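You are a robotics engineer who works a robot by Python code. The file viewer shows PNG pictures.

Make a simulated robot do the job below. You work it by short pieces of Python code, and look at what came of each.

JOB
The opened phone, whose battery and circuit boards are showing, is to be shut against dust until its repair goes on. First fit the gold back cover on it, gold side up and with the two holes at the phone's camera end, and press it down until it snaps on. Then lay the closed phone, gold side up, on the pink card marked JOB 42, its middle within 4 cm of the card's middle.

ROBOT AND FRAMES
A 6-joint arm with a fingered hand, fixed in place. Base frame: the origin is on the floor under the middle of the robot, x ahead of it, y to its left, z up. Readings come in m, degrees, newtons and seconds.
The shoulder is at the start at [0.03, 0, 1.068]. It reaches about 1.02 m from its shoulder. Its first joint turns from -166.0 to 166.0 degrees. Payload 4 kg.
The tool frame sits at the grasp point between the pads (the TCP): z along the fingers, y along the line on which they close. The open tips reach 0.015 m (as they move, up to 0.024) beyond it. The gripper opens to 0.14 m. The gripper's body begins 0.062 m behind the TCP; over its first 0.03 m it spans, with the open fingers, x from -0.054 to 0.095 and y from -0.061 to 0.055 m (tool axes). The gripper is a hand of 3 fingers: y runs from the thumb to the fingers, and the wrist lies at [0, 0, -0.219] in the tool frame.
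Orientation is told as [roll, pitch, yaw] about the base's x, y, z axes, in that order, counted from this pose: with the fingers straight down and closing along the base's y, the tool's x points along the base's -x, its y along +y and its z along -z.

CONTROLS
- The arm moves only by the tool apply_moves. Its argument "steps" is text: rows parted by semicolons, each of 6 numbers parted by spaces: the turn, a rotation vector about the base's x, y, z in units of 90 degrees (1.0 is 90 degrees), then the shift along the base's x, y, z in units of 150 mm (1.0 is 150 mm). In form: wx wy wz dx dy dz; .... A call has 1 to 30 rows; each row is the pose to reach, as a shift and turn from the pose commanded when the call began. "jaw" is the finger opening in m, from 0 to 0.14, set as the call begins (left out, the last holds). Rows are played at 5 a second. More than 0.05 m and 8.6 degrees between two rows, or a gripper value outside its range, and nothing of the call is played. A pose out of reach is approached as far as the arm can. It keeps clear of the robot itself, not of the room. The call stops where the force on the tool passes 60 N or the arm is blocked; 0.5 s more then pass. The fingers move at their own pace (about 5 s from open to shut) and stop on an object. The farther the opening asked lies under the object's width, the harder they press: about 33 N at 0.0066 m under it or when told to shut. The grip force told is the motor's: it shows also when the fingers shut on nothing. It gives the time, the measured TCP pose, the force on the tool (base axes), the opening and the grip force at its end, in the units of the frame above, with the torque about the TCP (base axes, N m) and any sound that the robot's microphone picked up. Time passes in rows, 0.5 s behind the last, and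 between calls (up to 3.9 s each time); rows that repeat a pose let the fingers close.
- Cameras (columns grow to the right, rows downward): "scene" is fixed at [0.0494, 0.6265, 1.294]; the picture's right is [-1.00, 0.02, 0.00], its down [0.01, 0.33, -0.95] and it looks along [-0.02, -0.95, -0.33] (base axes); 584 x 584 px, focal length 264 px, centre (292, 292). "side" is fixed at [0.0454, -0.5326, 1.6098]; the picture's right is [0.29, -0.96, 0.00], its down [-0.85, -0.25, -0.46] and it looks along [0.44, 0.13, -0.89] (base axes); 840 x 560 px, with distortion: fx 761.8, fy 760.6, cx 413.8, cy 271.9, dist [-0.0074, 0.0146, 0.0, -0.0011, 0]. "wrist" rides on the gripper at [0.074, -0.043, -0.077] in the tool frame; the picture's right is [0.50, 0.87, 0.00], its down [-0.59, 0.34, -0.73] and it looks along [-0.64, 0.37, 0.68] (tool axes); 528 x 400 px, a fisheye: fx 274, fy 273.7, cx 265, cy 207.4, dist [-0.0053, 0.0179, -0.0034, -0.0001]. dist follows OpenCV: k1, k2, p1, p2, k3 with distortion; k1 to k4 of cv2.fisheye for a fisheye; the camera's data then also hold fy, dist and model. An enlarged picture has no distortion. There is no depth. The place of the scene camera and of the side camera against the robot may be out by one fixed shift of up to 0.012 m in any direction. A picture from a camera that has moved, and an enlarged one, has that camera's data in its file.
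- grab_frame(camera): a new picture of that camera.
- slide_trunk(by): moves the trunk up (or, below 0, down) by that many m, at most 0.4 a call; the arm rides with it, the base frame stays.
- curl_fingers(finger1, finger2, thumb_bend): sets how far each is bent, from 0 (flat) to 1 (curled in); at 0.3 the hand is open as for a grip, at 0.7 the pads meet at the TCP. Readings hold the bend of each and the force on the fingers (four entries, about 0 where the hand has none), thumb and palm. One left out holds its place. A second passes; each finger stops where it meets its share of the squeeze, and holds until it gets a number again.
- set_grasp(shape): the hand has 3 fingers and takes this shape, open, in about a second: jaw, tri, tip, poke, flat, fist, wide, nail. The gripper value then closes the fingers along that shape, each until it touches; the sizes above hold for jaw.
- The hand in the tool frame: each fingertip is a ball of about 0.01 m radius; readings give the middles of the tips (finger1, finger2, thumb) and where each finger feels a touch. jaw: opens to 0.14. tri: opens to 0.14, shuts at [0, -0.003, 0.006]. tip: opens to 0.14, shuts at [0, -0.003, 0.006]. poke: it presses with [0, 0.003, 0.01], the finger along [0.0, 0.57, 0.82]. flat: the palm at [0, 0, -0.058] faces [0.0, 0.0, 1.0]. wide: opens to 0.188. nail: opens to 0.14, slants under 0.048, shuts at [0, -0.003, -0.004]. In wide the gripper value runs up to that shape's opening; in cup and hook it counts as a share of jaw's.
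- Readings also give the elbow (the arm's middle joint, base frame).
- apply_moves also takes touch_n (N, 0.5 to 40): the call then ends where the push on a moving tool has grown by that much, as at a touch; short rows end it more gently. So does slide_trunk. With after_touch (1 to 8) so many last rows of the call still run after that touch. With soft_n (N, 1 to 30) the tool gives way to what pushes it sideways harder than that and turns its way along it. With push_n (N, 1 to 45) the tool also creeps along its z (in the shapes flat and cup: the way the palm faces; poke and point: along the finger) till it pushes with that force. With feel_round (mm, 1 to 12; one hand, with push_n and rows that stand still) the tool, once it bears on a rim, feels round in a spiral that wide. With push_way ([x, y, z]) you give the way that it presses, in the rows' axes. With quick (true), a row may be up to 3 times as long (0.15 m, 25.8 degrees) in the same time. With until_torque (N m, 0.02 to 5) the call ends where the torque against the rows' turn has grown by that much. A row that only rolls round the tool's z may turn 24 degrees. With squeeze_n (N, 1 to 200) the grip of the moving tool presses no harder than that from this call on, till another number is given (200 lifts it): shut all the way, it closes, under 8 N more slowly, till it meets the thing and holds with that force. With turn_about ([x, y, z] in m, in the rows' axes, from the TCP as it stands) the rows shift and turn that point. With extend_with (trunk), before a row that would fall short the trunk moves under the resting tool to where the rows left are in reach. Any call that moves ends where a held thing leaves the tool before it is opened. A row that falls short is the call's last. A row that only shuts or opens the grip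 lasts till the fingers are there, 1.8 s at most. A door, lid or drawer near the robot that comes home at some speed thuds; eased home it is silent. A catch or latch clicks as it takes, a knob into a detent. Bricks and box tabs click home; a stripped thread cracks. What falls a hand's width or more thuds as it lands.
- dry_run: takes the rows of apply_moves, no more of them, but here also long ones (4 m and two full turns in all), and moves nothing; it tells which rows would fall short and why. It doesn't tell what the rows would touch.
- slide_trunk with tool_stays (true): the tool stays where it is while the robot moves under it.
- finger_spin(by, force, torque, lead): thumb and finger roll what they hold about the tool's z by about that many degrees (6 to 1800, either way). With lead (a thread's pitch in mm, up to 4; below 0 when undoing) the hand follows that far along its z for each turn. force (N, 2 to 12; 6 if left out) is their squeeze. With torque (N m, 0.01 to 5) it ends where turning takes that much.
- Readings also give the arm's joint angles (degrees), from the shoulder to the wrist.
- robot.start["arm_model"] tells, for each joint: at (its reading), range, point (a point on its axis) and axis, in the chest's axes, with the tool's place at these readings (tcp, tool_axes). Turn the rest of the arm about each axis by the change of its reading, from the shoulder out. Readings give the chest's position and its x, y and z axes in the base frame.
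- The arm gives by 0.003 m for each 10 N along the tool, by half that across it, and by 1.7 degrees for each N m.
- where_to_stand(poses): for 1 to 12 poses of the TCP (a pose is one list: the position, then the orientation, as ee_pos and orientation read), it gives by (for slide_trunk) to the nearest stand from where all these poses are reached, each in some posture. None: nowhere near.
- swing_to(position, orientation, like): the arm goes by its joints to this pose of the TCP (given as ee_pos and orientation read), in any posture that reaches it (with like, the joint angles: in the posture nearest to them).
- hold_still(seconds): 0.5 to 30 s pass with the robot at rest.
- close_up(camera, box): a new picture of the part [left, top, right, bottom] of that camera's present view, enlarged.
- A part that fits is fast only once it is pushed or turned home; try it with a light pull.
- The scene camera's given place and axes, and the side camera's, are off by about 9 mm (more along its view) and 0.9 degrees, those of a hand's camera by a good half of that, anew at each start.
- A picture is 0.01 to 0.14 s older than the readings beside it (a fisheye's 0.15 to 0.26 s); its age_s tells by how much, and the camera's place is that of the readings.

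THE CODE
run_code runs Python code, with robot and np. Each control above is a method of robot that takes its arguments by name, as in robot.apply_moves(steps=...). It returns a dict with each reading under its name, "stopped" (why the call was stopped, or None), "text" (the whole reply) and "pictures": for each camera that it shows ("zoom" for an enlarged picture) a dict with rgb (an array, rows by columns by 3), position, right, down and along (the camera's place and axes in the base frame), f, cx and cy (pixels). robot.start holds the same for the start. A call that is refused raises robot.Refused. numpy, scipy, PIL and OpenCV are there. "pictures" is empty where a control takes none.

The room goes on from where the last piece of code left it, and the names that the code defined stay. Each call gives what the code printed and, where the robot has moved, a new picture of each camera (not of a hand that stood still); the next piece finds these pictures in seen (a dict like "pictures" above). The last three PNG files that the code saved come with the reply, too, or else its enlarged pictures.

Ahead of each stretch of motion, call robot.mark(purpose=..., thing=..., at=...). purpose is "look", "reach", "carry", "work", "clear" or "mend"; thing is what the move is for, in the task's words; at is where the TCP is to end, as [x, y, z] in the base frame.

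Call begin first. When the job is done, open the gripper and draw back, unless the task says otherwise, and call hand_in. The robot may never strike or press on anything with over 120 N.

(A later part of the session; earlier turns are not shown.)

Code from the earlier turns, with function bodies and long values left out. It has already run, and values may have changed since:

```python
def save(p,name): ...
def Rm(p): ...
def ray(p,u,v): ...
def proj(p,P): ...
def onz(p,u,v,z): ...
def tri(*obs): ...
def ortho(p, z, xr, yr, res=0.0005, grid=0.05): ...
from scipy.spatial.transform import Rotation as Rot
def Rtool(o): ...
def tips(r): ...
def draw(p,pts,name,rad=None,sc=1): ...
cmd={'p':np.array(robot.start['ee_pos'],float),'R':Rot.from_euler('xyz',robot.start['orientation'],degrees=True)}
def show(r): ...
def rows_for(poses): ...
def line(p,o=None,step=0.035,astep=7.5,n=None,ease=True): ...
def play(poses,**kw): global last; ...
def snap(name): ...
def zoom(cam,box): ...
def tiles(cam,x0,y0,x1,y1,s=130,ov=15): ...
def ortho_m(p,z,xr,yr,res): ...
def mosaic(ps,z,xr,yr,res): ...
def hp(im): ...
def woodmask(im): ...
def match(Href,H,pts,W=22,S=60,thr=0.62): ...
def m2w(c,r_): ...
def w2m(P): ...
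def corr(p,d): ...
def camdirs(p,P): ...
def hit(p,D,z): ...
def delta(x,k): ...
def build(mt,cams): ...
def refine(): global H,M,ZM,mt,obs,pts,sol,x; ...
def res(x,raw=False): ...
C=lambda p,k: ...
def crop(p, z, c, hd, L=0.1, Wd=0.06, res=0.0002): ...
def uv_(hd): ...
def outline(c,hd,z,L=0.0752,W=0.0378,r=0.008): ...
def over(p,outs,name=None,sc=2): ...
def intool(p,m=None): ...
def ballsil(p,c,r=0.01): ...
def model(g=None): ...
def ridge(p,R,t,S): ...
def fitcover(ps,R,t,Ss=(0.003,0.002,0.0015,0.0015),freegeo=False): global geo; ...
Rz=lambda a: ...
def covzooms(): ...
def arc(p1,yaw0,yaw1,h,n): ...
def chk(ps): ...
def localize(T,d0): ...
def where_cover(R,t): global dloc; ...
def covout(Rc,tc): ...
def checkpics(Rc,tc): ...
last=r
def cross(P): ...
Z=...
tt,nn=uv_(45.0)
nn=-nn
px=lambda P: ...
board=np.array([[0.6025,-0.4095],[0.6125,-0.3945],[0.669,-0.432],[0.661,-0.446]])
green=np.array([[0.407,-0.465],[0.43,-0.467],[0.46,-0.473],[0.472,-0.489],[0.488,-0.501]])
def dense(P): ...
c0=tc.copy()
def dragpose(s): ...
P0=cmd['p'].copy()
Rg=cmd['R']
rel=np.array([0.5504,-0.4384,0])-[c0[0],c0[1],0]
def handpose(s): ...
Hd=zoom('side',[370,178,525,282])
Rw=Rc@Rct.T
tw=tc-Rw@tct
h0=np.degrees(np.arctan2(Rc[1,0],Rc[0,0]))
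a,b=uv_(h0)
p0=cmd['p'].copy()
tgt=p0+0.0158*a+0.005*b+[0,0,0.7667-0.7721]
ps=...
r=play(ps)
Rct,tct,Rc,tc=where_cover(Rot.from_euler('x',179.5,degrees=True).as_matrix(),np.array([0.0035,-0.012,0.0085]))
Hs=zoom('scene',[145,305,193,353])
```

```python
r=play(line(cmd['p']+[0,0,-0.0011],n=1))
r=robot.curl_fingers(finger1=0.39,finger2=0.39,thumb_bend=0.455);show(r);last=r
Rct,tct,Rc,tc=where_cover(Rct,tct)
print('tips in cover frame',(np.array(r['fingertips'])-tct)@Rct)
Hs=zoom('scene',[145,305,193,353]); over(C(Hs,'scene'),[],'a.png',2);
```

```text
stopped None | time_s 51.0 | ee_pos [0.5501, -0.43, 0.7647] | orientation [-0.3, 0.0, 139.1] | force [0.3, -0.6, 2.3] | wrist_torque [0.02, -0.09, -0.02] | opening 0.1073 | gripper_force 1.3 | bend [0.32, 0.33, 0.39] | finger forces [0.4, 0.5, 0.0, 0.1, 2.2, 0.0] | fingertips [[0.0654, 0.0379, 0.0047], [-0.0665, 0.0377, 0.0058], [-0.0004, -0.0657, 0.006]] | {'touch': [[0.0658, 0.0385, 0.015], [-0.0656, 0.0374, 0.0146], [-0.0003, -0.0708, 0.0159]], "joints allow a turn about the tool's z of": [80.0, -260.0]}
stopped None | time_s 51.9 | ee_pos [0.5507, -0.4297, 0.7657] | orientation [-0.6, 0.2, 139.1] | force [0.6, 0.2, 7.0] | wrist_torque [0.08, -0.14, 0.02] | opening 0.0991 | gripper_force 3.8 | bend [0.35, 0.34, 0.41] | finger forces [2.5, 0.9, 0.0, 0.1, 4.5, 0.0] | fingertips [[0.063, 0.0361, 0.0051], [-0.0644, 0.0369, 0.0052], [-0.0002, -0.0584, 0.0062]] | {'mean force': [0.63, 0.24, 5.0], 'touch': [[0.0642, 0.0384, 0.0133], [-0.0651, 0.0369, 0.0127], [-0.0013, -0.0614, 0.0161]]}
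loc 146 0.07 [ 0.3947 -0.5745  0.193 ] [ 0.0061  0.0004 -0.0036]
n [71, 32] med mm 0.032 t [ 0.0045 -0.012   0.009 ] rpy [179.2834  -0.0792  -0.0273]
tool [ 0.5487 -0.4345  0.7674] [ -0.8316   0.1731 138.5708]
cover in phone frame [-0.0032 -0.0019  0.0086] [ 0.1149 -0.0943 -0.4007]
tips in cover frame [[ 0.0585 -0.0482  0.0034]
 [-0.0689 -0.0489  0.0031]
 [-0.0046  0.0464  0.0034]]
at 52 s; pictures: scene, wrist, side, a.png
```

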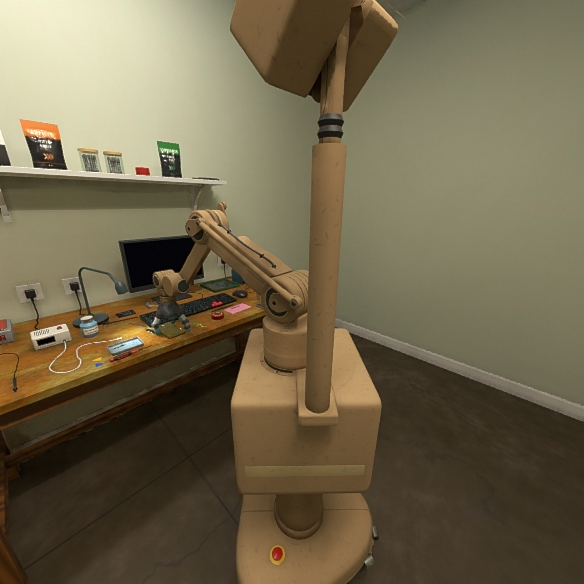

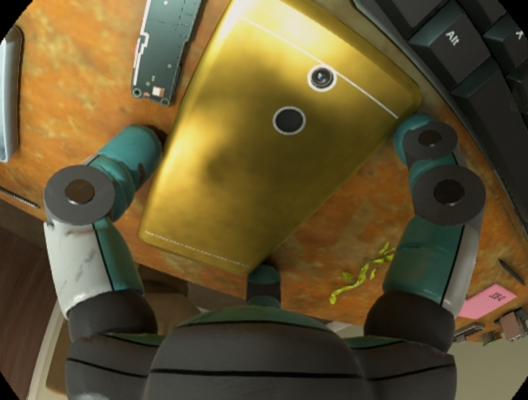

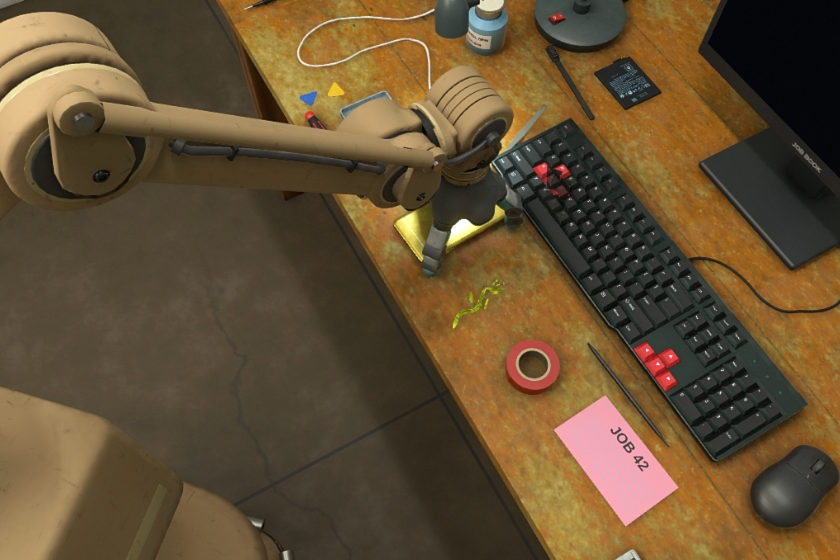

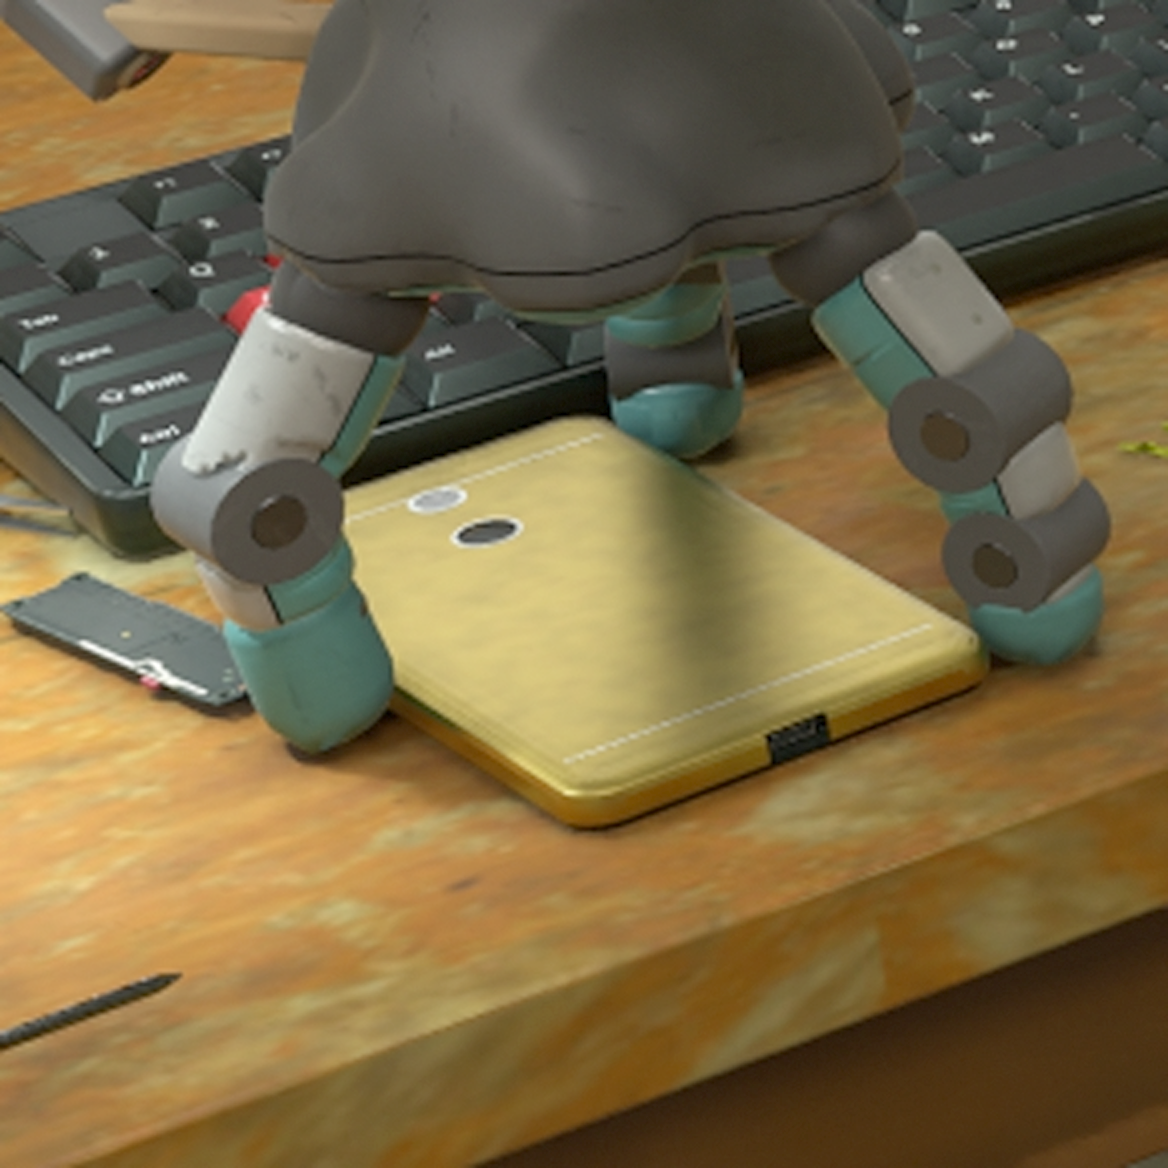

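```python
r=play(line(cmd['p'],n=3),squeeze_n=14)
Rct,tct,Rc,tc=where_cover(Rct,tct)
print('tips in cover frame',(np.array(r['fingertips'])-tct)@Rct)
Hs=zoom('scene',[145,305,193,353]); over(C(Hs,'scene'),[],'a.png',2);
```

```text
stopped None | time_s 52.6 | ee_pos [0.5507, -0.4297, 0.7656] | orientation [-0.6, 0.2, 139.1] | force [1.1, 0.5, 5.2] | wrist_torque [0.06, -0.16, -0.01] | opening 0.0991 | gripper_force 4.1 | bend [0.35, 0.34, 0.41] | finger forces [2.4, 0.8, 0.0, 0.0, 4.5, 0.0] | fingertips [[0.063, 0.0361, 0.0051], [-0.0644, 0.0369, 0.0052], [-0.0002, -0.0584, 0.0062]] | {'mean force': [0.82, 0.49, 5.52], 'touch': [[0.0636, 0.0384, 0.0125], [-0.0653, 0.0365, 0.0129], [-0.0013, -0.0616, 0.0159]], "joints allow a turn about the tool's z of": [80.0, -260.0]}
loc 146 0.072 [ 0.3852 -0.5668  0.2124] [ 0.0062  0.0004 -0.0036]
n [71, 32] med mm 0.033 t [ 0.0044 -0.0121  0.009 ] rpy [179.3459  -0.0894  -0.0448]
tool [ 0.5487 -0.4346  0.7674] [ -0.7709   0.178  138.5641]
cover in phone frame [-0.0032 -0.0019  0.0086] [ 0.1166 -0.0892 -0.3899]
tips in cover frame [[ 0.0585 -0.0483  0.0034]
 [-0.0689 -0.049   0.0031]
 [-0.0046  0.0462  0.0033]]
at 53 s; pictures: scene, wrist, side, a.png
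```

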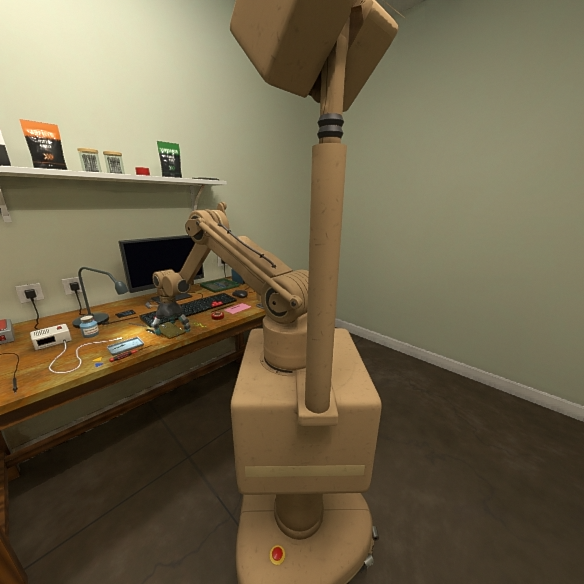

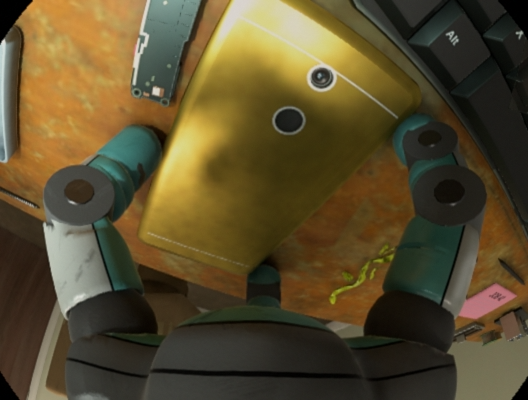

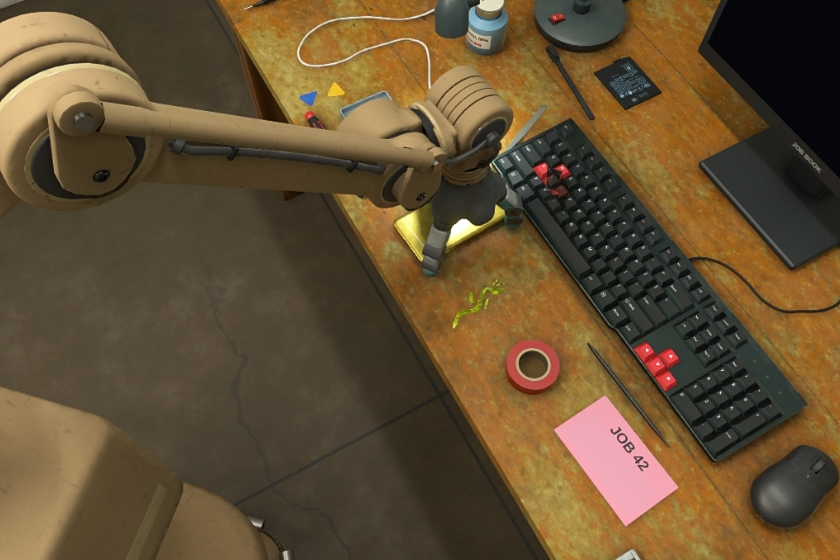

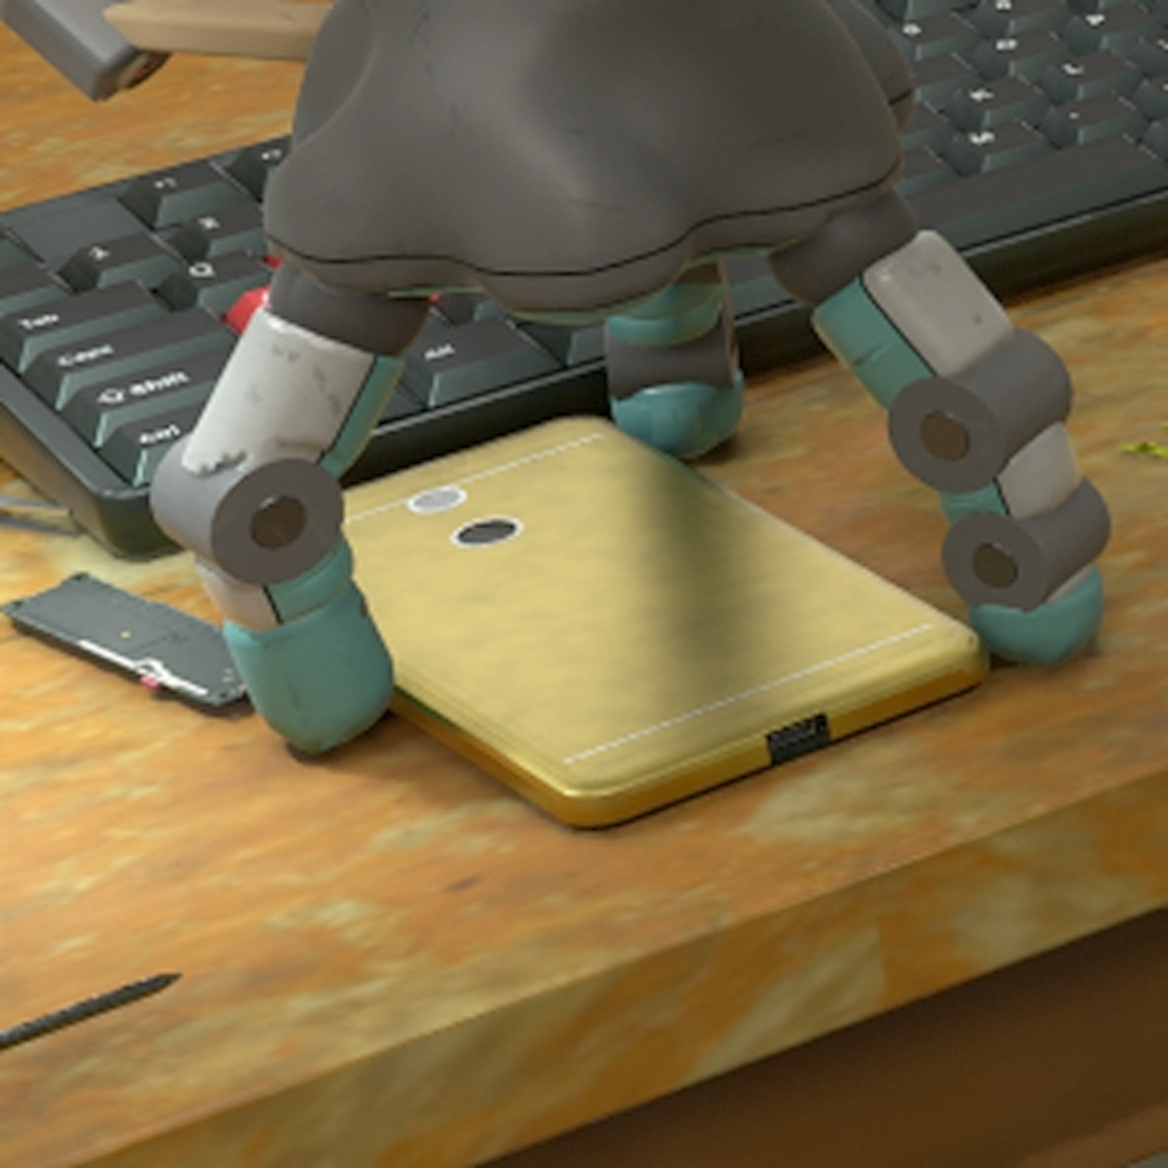

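```python
r=robot.curl_fingers(finger1=0.395,finger2=0.395,thumb_bend=0.46);show(r);last=r
Rct,tct,Rc,tc=where_cover(Rct,tct)
print('tips in cover frame',(np.array(r['fingertips'])-tct)@Rct)
Hs=zoom('scene',[145,305,193,353]); over(C(Hs,'scene'),[],'a.png',2);
```

```text
stopped None | time_s 53.5 | ee_pos [0.5509, -0.4295, 0.7652] | orientation [-0.6, 0.2, 139.1] | force [0.8, 1.6, 4.7] | wrist_torque [-0.02, -0.05, 0.01] | opening 0.0966 | gripper_force 7.6 | bend [0.35, 0.34, 0.44] | finger forces [4.2, 3.3, 0.0, 0.0, 7.3, 0.0] | fingertips [[0.0624, 0.0357, 0.0047], [-0.0636, 0.0363, 0.0047], [-0.0007, -0.0571, 0.0047]] | {'mean force': [1.09, 1.11, 5.17], 'touch': [[0.0628, 0.0339, 0.0112], [-0.0649, 0.0333, 0.0106], [-0.0007, -0.0522, 0.0112]]}
loc 144 0.078 [ 0.4303 -0.6374  0.1447] [ 0.0063  0.0006 -0.0036]
n [71, 32] med mm 0.033 t [ 0.0044 -0.0112  0.0087] rpy [179.2735  -0.0353  -0.2102]
tool [ 0.5489 -0.4344  0.7671] [ -0.829    0.1149 138.5657]
cover in phone frame [-0.0033 -0.0025  0.0085] [ 0.1021 -0.0827 -0.2236]
tips in cover frame [[ 0.0578 -0.0472  0.0034]
 [-0.0682 -0.0473  0.0034]
 [-0.005   0.0459  0.0046]]
at 54 s; pictures: scene, wrist, side, a.png
```

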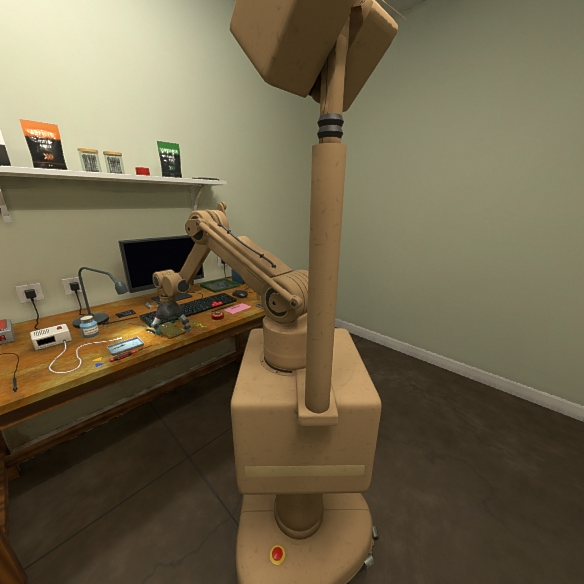

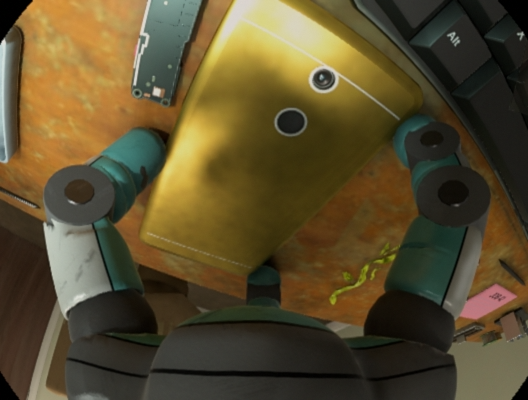

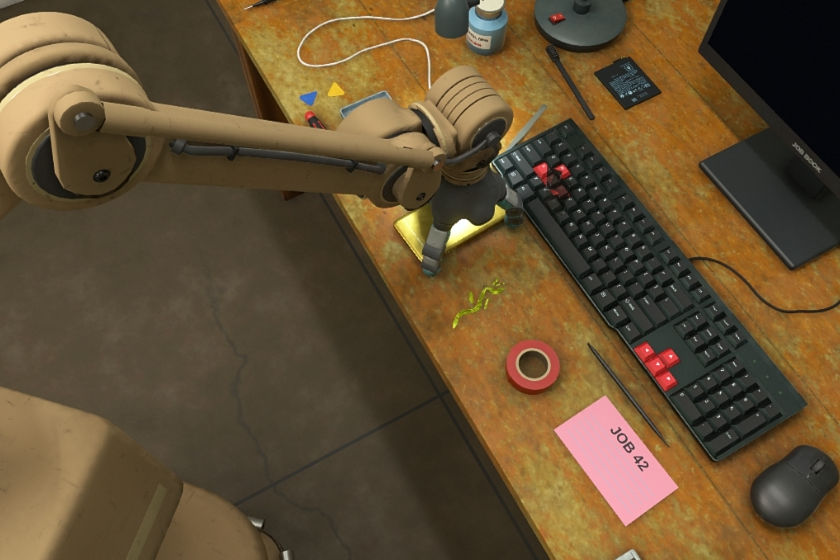

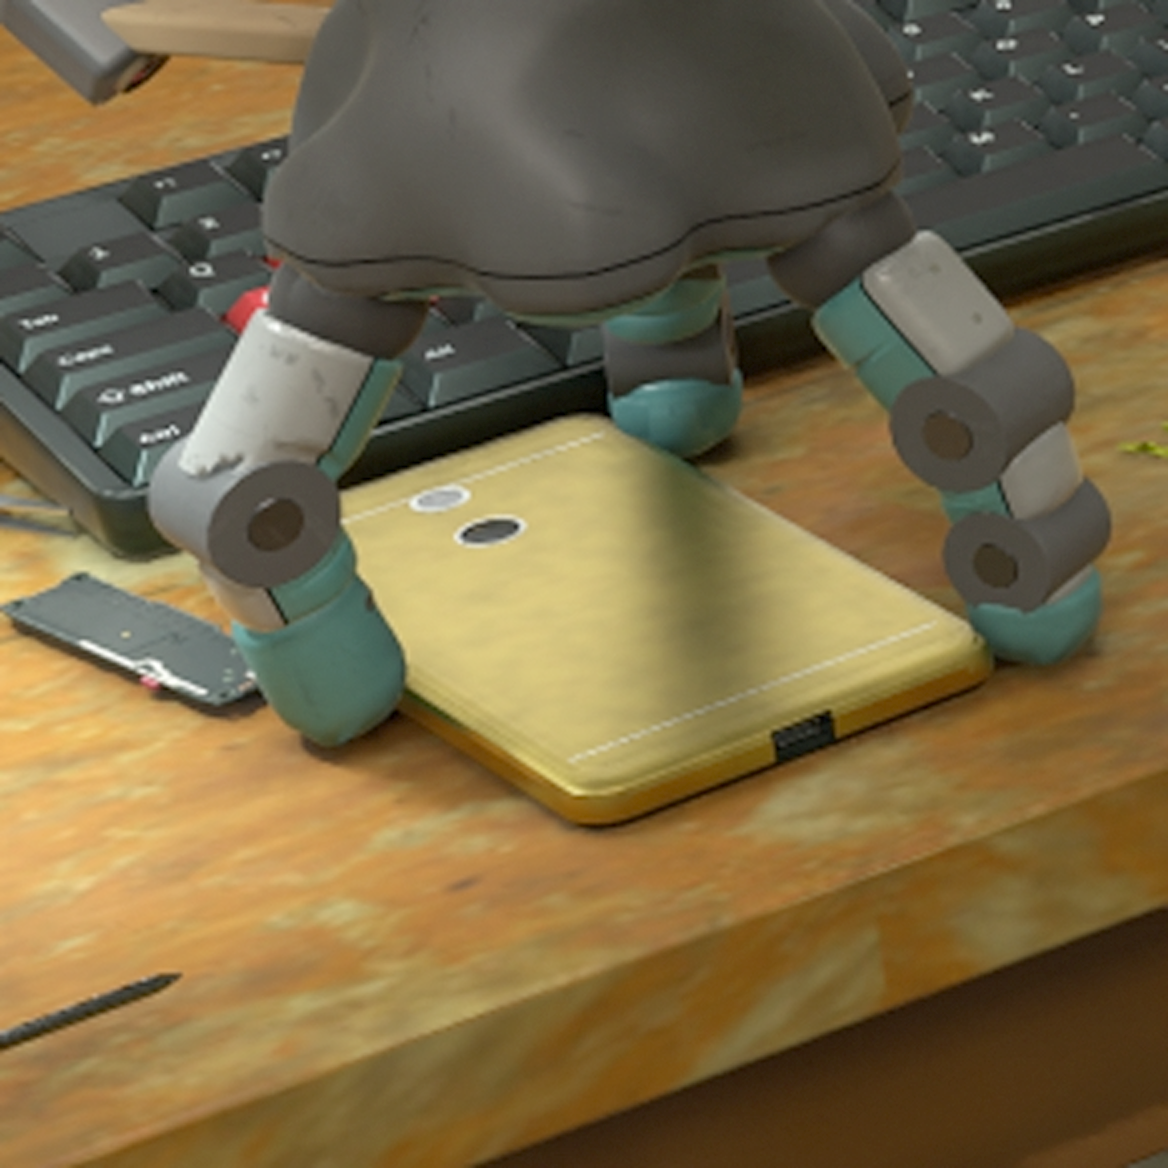

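```python
c0=tc.copy(); h0=np.degrees(np.arctan2(Rc[1,0],Rc[0,0]))
Rw=Rc@Rct.T; tw=tc-Rw@tct
P0=cmd['p'].copy();Rg=cmd['R']; rel=tw-c0; rel[2]=0
def clear(s):
    c,h=dragpose(s);a,b=uv_(h); out=[]
    for ob in (dense(board),dense(green),np.array([[0.575,-0.292]])):
        L=(ob-c[:2])@np.array([a[:2],b[:2]]).T
        out+=[np.linalg.norm(np.clip(np.abs(L)-[0.0755,0.039],0,None),axis=1).min(),min(np.linalg.norm(L-e,axis=1).min()-0.012 for e in [(0.058,-0.047),(-0.068,-0.047),(-0.005,0.047)])]
    return out
print(np.array([clear(s) for s in np.linspace(0,1,41)]).min(0))
robot.mark(purpose='carry',thing='closed phone',at=[float(k) for k in handpose(1)[0]])
r=play([handpose(s) for s in (0.015,0.04,0.07,0.10,0.13)])
Hd=zoom('side',[370,178,525,282]); over(C(Hd,'side'),[outline(c0,h0,0.757),outline(*dragpose(0.13),0.757)],'a.png',1);
Rct,tct,Rc,tc=where_cover(Rct,tct)
```

```text
[0.0007 0.0117 0.0196 0.0096 0.0331 0.0613]
stopped None | time_s 55.0 | ee_pos [0.5338, -0.4199, 0.7653] | orientation [-0.5, 0.1, 139.1] | force [2.4, -0.8, 4.7] | wrist_torque [0.05, -0.1, -0.03] | opening 0.0965 | gripper_force 7.8 | bend [0.35, 0.34, 0.43] | finger forces [3.6, 3.6, 0.0, 0.0, 8.3, 0.0] | fingertips [[0.0624, 0.0357, 0.0047], [-0.0636, 0.0363, 0.0047], [-0.0001, -0.0562, 0.0045]] | {'touch': [[0.0625, 0.0302, 0.009], [-0.0638, 0.0322, 0.0102], [0.0004, -0.0523, 0.0114]], "joints allow a turn about the tool's z of": [80.0, -260.0]}
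loc 138 0.08 [ 0.4395 -0.6074  0.2467] [ 0.0066  0.0003 -0.0027]
n [71, 32] med mm 0.036 t [ 0.0046 -0.011   0.0085] rpy [179.4755  -0.0353  -0.1871]
tool [ 0.5328 -0.4249  0.7669] [ -0.6328   0.0909 138.5093]
cover in phone frame [-0.0214 -0.0061  0.0086] [ 0.108  -0.0576 -0.3032]
at 55 s; pictures: scene, wrist, side, a.png
```

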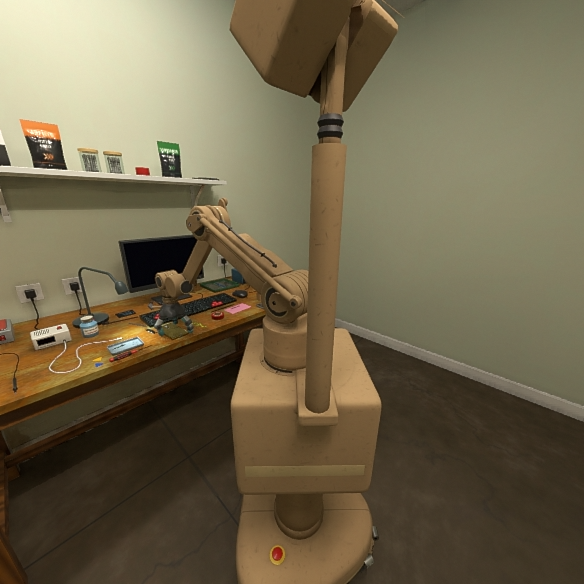

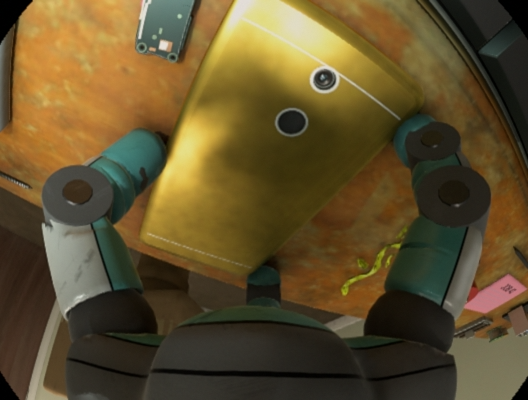

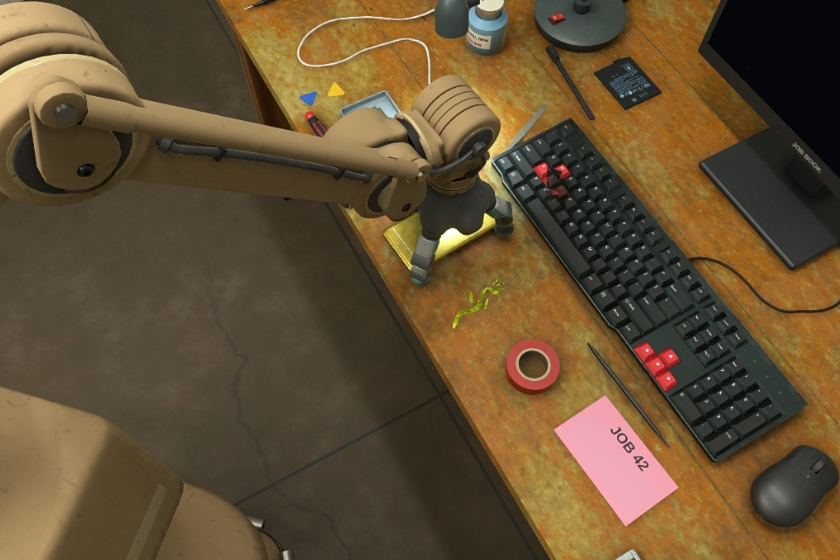

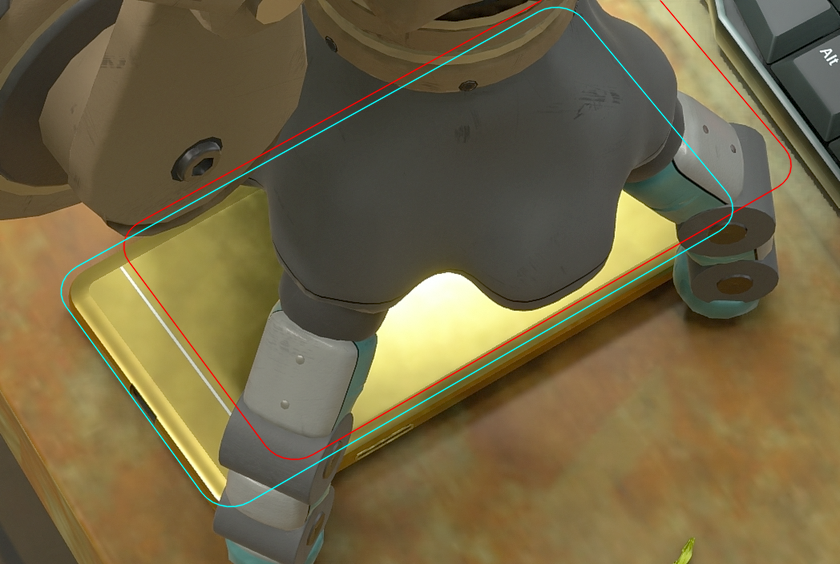

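```python
def dragpose(s):
    s0=c0@tt; d0=c0@nn
    a=1-(1-s)**1.7; b=np.clip((s-0.30)/0.70,0,1)**1.55; e=1-(1-s)**3
    c=(s0+e*(0.082-s0)+0.004*b)*tt+(d0+a*(0.577+0.032-d0))*nn; c[2]=c0[2]
    return c,h0+(45-h0)*b
ss=[0.155,0.20,0.25,0.30,0.35,0.40,0.45,0.50,0.55,0.60,0.645,0.69,0.73,0.77,0.81,0.845,0.88,0.915,0.945,0.97,0.99,1.0]
cl=np.array([clear(s) for s in np.linspace(0.13,1,61)]).min(0); print(cl)
ps=[handpose(s) for s in ss]; print(chk(ps))
assert cl.min()>0.003
robot.mark(purpose='carry',thing='closed phone',at=[float(k) for k in handpose(1)[0]])
r=play(ps)
Z=covzooms(); Rct,tct=fitcover([intool(p) for p in Z],Rct,tct,Ss=(0.005,0.004,0.003,0.002,0.0015))
Hd=zoom('side',[310,170,490,320]); over(C(Hd,'side'),[outline(*dragpose(1),0.757)],'a.png',1);
Hs=zoom('scene',[152,305,204,357]); over(C(Hs,'scene'),[outline(*dragpose(1),0.757)],'b.png',2);
```

```text
[0.0025 0.0289 0.0229 0.0128 0.0304 0.0587]
(np.float64(0.0064684415072772585), np.float64(6.276159471841408))
Traceback (most recent call last):
  File "code46", line 10, in <module>
    assert cl.min()>0.003
           ^^^^^^^^^^^^^^
AssertionError
at 55 s; pictures: none, as the robot has not moved
```

```python
def dragpose(s):
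    s0=c0@tt; d0=c0@nn
    a=1-(1-s)**1.7; b=np.clip((s-0.30)/0.70,0,1)**1.55; e=1-(1-s)**3; k=np.clip((s-0.13)/0.25,0,1)
    c=(s0+e*(0.082-s0)-0.004*k+0.008*b)*tt+(d0+a*(0.577+0.032-d0))*nn; c[2]=c0[2]
    return c,h0+(45-h0)*b
cl=np.array([clear(s) for s in np.linspace(0.13,1,61)]); print(cl[:30,0],cl.min(0))
ps=[handpose(s) for s in ss]; print(chk(ps))
assert cl.min()>0.003
robot.mark(purpose='carry',thing='closed phone',at=[float(k) for k in handpose(1)[0]])
r=play(ps)
Z=covzooms(); Rct,tct=fitcover([intool(p) for p in Z],Rct,tct,Ss=(0.005,0.004,0.003,0.002,0.0015))
Hd=zoom('side',[310,170,490,320]); over(C(Hd,'side'),[outline(*dragpose(1),0.757)],'a.png',1);
Hs=zoom('scene',[152,305,204,357]); over(C(Hs,'scene'),[outline(*dragpose(1),0.757)],'b.png',2);
```

```text
[0.0061 0.0065 0.007  0.0074 0.0078 0.0082 0.0086 0.009  0.0093 0.0097 0.0101 0.0104 0.0107 0.0107 0.0105 0.0101 0.0095 0.0087 0.0075 0.0063 0.0058 0.0066
 0.0082 0.0104 0.0126 0.0148 0.0169 0.0189 0.0208 0.0226] [0.0058 0.0295 0.0229 0.0125 0.0316 0.0587]
(np.float64(0.006633321602865537), np.float64(6.276159471841408))
stopped None | time_s 59.7 | ee_pos [0.4988, -0.3762, 0.7666] | orientation [-0.3, 0.2, -134.8] | force [-1.1, -0.9, 2.4] | wrist_torque [0.06, 0.03, -0.08] | opening 0.0967 | gripper_force 6.3 | bend [0.35, 0.34, 0.43] | finger forces [3.9, 2.3, 0.1, 0.1, 6.4, 0.0] | fingertips [[0.0624, 0.0357, 0.0047], [-0.0636, 0.0363, 0.0047], [-0.0001, -0.0562, 0.0045]] | {'touch': [[0.0623, 0.0282, 0.0082], [-0.0641, 0.0293, 0.0084], [0.0004, -0.0488, 0.0085]], "joints allow a turn about the tool's z of": [160.0, -170.0]}
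n [71, 32] med mm 0.036 t [ 0.0045 -0.0107  0.0081] rpy [179.6562  -0.075   -0.0497]
at 60 s; pictures: scene, wrist, side, a.png, b.png
```

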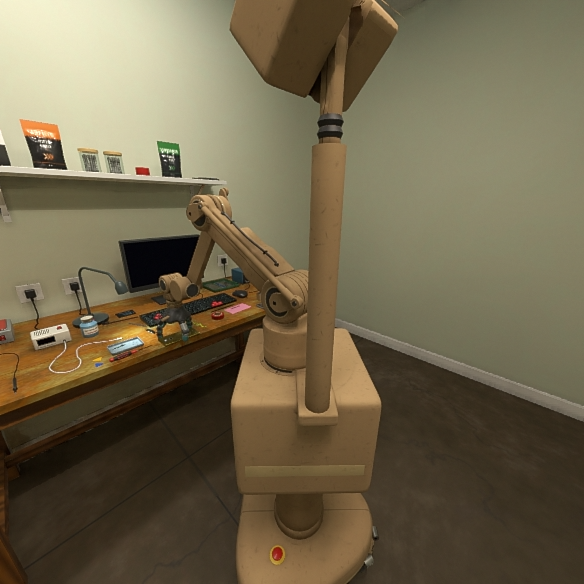

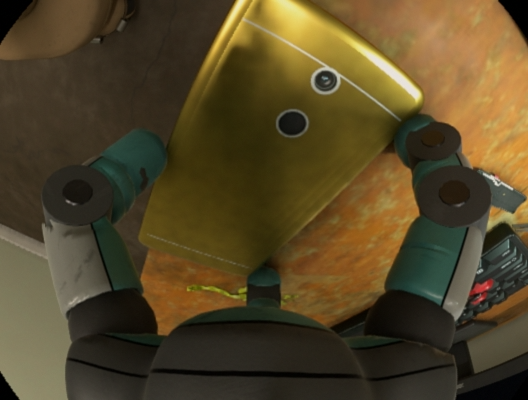

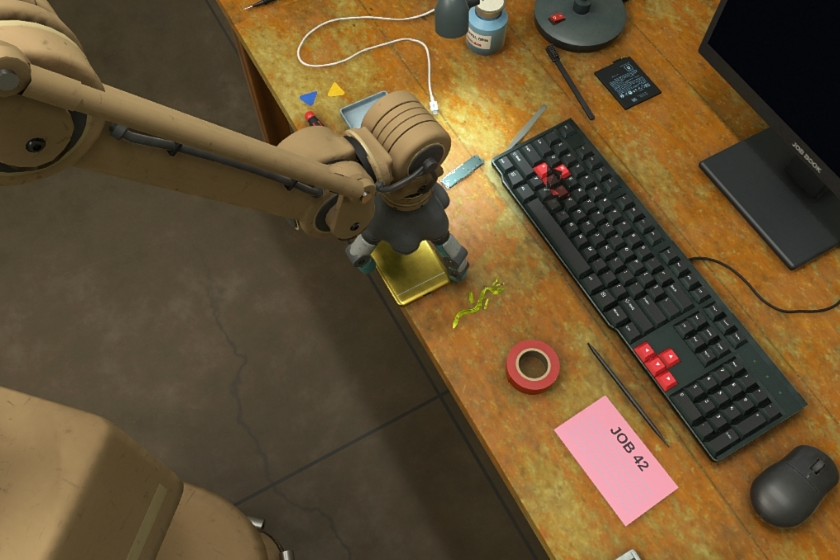

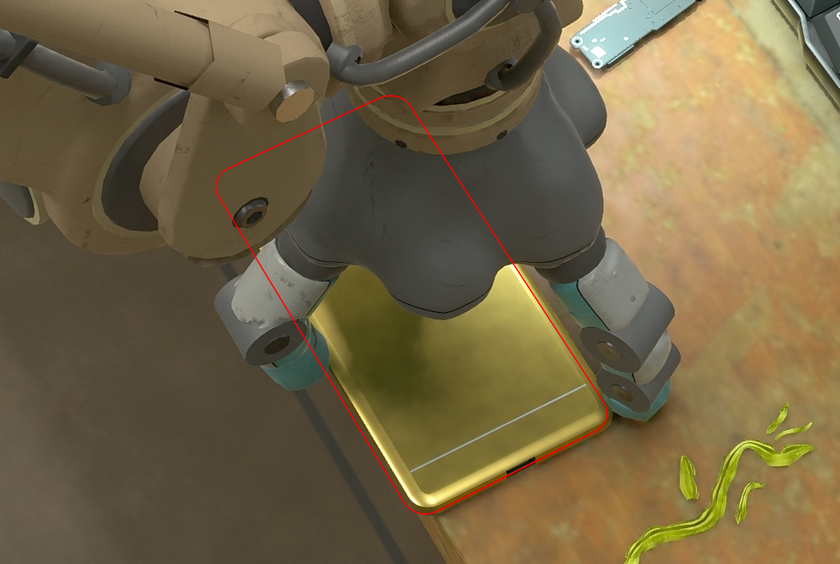

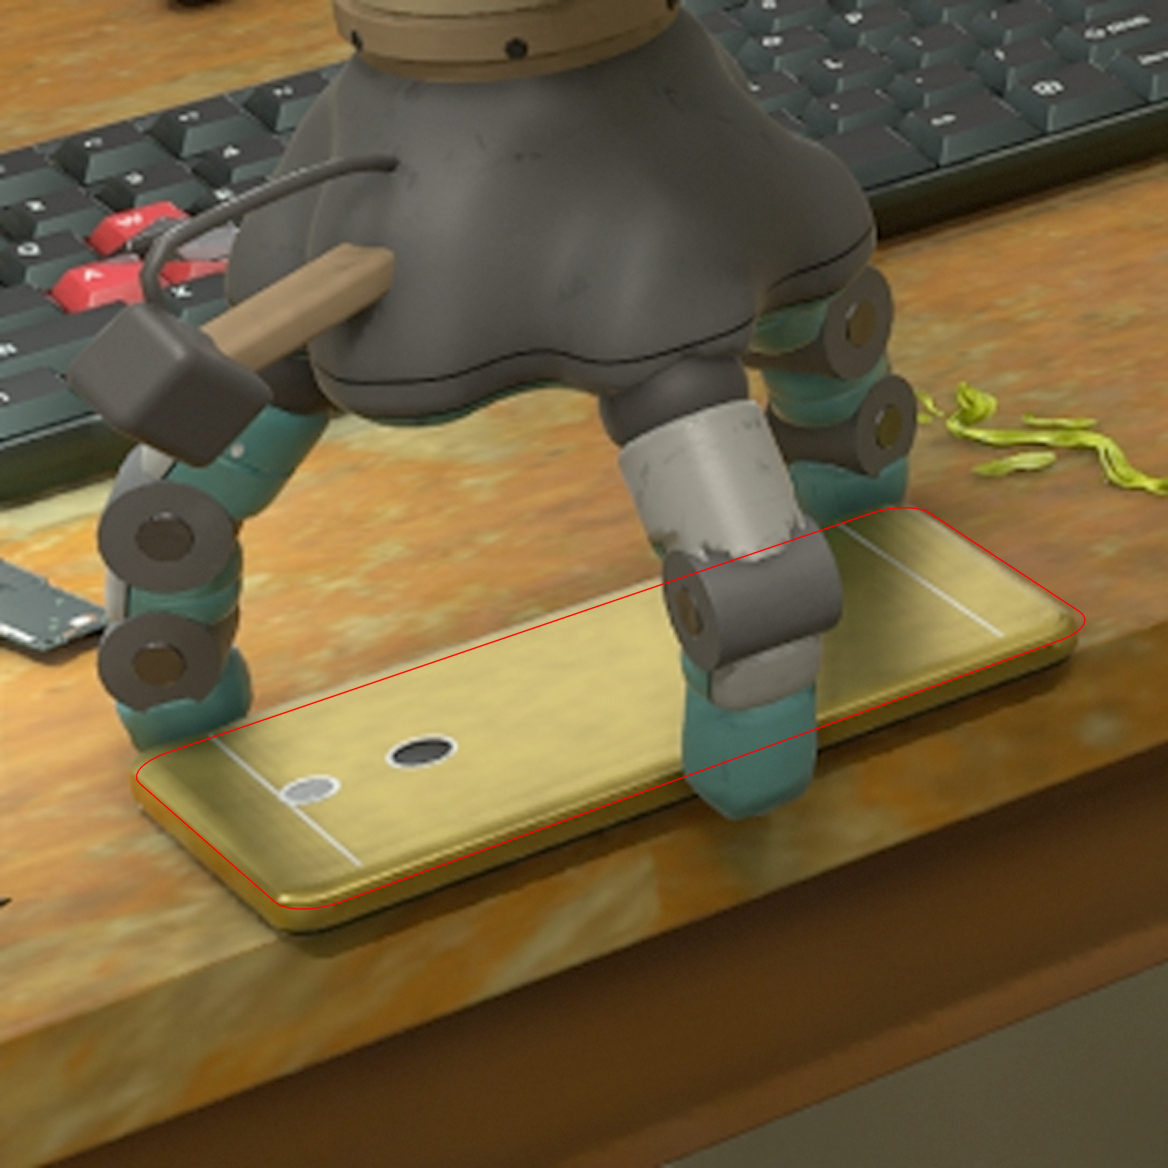

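```python
a,b=uv_(45.0)
p0=cmd['p'].copy();Rflat=cmd['R']; piv=p0-0.036*b+[0,0,-0.005]
def rolled(f):
    Q=Rot.from_rotvec(-np.radians(5*f)*a); return piv+Q.apply(p0-piv)+f*(0.0035*a+np.array([0,0,-0.0004])),Q*Rflat
robot.mark(purpose='reach',thing='closed phone',at=[float(k) for k in rolled(1)[0]])
r=robot.curl_fingers(thumb_bend=0.395);show(r)
r=play([rolled(f) for f in (0.25,0.7,1)],squeeze_n=26)
r=robot.curl_fingers(finger1=0.39,finger2=0.39,thumb_bend=0.48);show(r);last=r
Z=covzooms(); Rct,tct=fitcover([intool(p) for p in Z],Rot.from_euler('x',184.6,degrees=True).as_matrix(),np.array([0.001,-0.011,0.004]),Ss=(0.005,0.004,0.003,0.002,0.0015))
print('tips in cover frame',(np.array(r['fingertips'])-tct)@Rct)
Hs=zoom('scene',[152,305,204,357]); over(C(Hs,'scene'),[],'b.png',2);
```

```text
stopped None | time_s 61.0 | ee_pos [0.4991, -0.3764, 0.7665] | orientation [-0.1, 0.0, -134.8] | force [0.1, -1.0, 1.8] | wrist_torque [-0.08, -0.05, 0.0] | opening 0.1019 | gripper_force 1.2 | bend [0.36, 0.34, 0.41] | finger forces [1.2, 1.0, 0.0, 0.0, 0.0, 0.0] | fingertips [[0.0608, 0.0344, 0.005], [-0.0627, 0.0374, 0.0056], [0.0, -0.0638, 0.0049]] | {'mean force': [0.59, -0.47, 1.69], 'touch': [[0.0627, 0.0345, 0.0128], [-0.0687, 0.0383, 0.0137], None]}
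stopped None | time_s 62.0 | ee_pos [0.5006, -0.3757, 0.7627] | orientation [4.8, 0.1, -134.8] | force [0.7, 0.1, 2.3] | wrist_torque [-0.02, -0.14, 0.0] | opening 0.0992 | gripper_force 1.9 | bend [0.37, 0.35, 0.41] | finger forces [2.3, 0.8, 0.0, 0.0, 0.1, 0.0] | fingertips [[0.0593, 0.0336, 0.0033], [-0.0631, 0.0363, 0.0051], [-0.0002, -0.0633, 0.0054]] | {'touch': [[0.0649, 0.03, 0.0137], [-0.071, 0.0341, 0.0154], None], "joints allow a turn about the tool's z of": [160.0, -170.0]}
stopped None | time_s 62.9 | ee_pos [0.5003, -0.3746, 0.7641] | orientation [5.0, 0.5, -134.8] | force [-1.3, 1.2, 6.1] | wrist_torque [0.02, -0.32, -0.01] | opening 0.0928 | gripper_force 23.2 | bend [0.37, 0.36, 0.42] | finger forces [13.4, 9.1, 0.0, 0.1, 23.6, 0.1] | fingertips [[0.0588, 0.0337, 0.0054], [-0.0608, 0.0348, 0.004], [0.0002, -0.057, 0.0058]] | {'mean force': [-0.28, 0.49, 4.45], 'touch': [[0.0587, 0.0274, 0.0084], [-0.0601, 0.0291, 0.0081], [-0.0003, -0.0505, 0.0072]]}
n [71, 32] med mm 0.036 t [ 0.0019 -0.0113  0.0052] rpy [-174.8454   -0.3312   -0.6713]
tips in cover frame [[ 0.0564 -0.0455  0.0042]
 [-0.0632 -0.0451  0.0049]
 [-0.0011  0.0455 -0.0048]]
at 63 s; pictures: scene, wrist, side, b.png
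```

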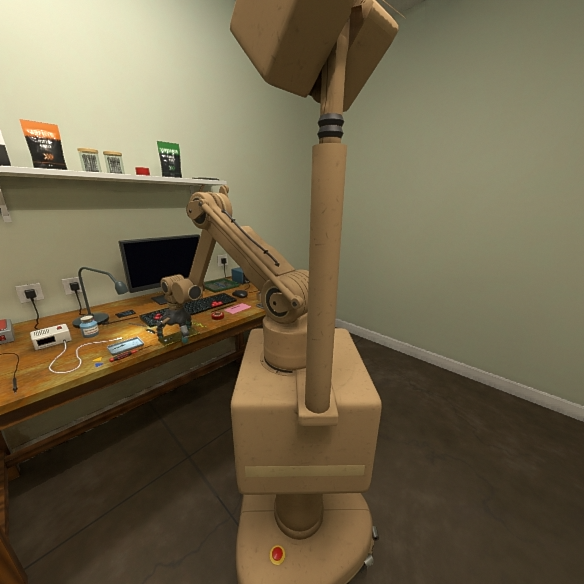

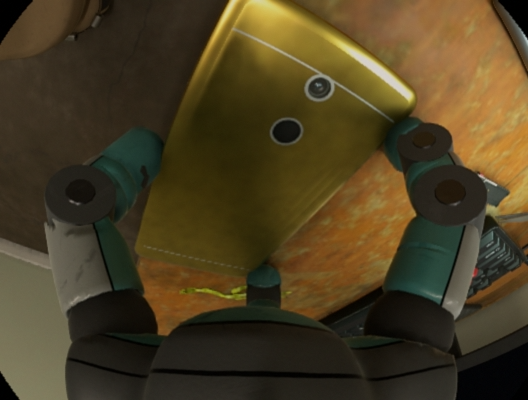

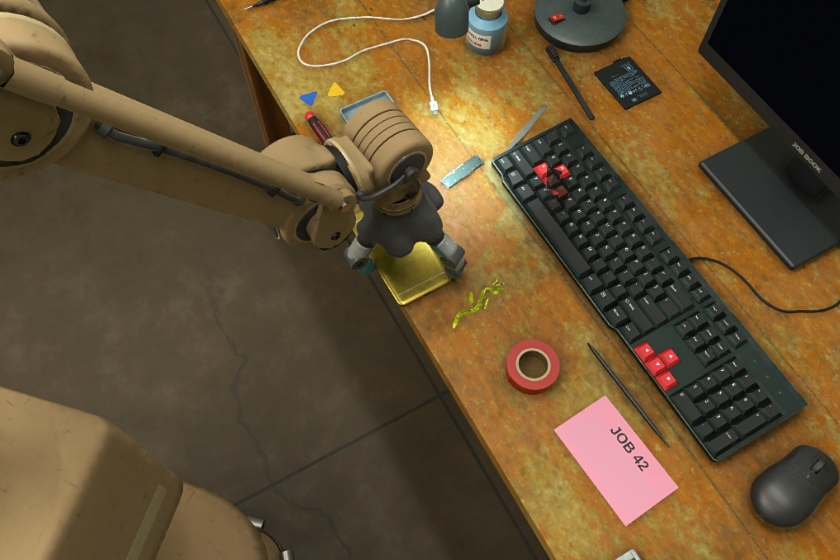

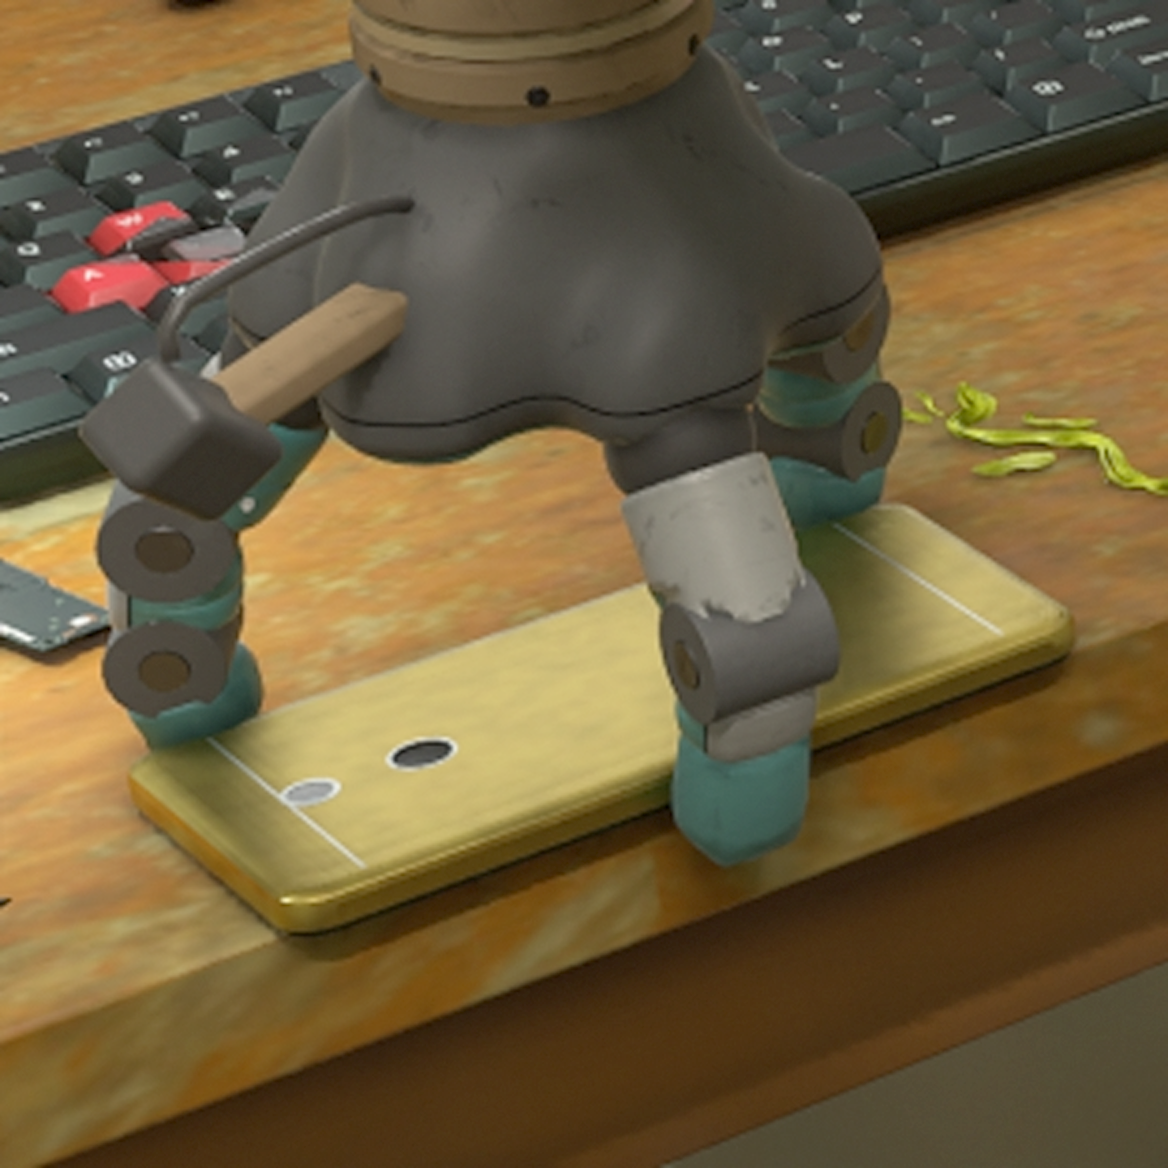

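```python
robot.mark(purpose='carry',thing='closed phone',at=[0.303,-0.676,0.768])
p0=cmd['p'].copy();R_=cmd['R']
r=play([(p0+[0,0,d],R_) for d in (0.001,0.002,0.0035,0.005)])
Z=covzooms(); Rct,tct=fitcover([intool(p) for p in Z],Rct,tct,Ss=(0.005,0.004,0.003,0.002,0.0015))
print('tips in cover frame',(np.array(r['fingertips'])-tct)@Rct)
Hs=zoom('scene',[152,305,204,357]); over(C(Hs,'scene'),[],'b.png',2);
```

```text
stopped None | time_s 63.9 | ee_pos [0.4999, -0.3738, 0.7672] | orientation [5.1, 0.2, -134.9] | force [-1.0, 1.8, 6.5] | wrist_torque [-0.09, -0.23, 0.01] | opening 0.0877 | gripper_force 20.7 | bend [0.38, 0.36, 0.47] | finger forces [12.8, 9.0, 0.0, 0.0, 18.6, 0.0] | fingertips [[0.0566, 0.0329, 0.0061], [-0.0595, 0.0357, 0.0033], [0.0, -0.052, 0.0058]] | {'touch': [[0.0597, 0.0305, 0.0151], [-0.0646, 0.0319, 0.0127], [0.0001, -0.0451, 0.0069]], "joints allow a turn about the tool's z of": [160.0, -170.0]}
n [71, 32] med mm 0.039 t [ 0.0022 -0.0065  0.0072] rpy [-170.9065   -0.0669   -1.6976]
tips in cover frame [[ 0.0532 -0.0403  0.0077]
 [-0.063  -0.0393  0.0102]
 [-0.0009  0.0452 -0.0058]]
at 64 s; pictures: scene, wrist, side, b.png
```

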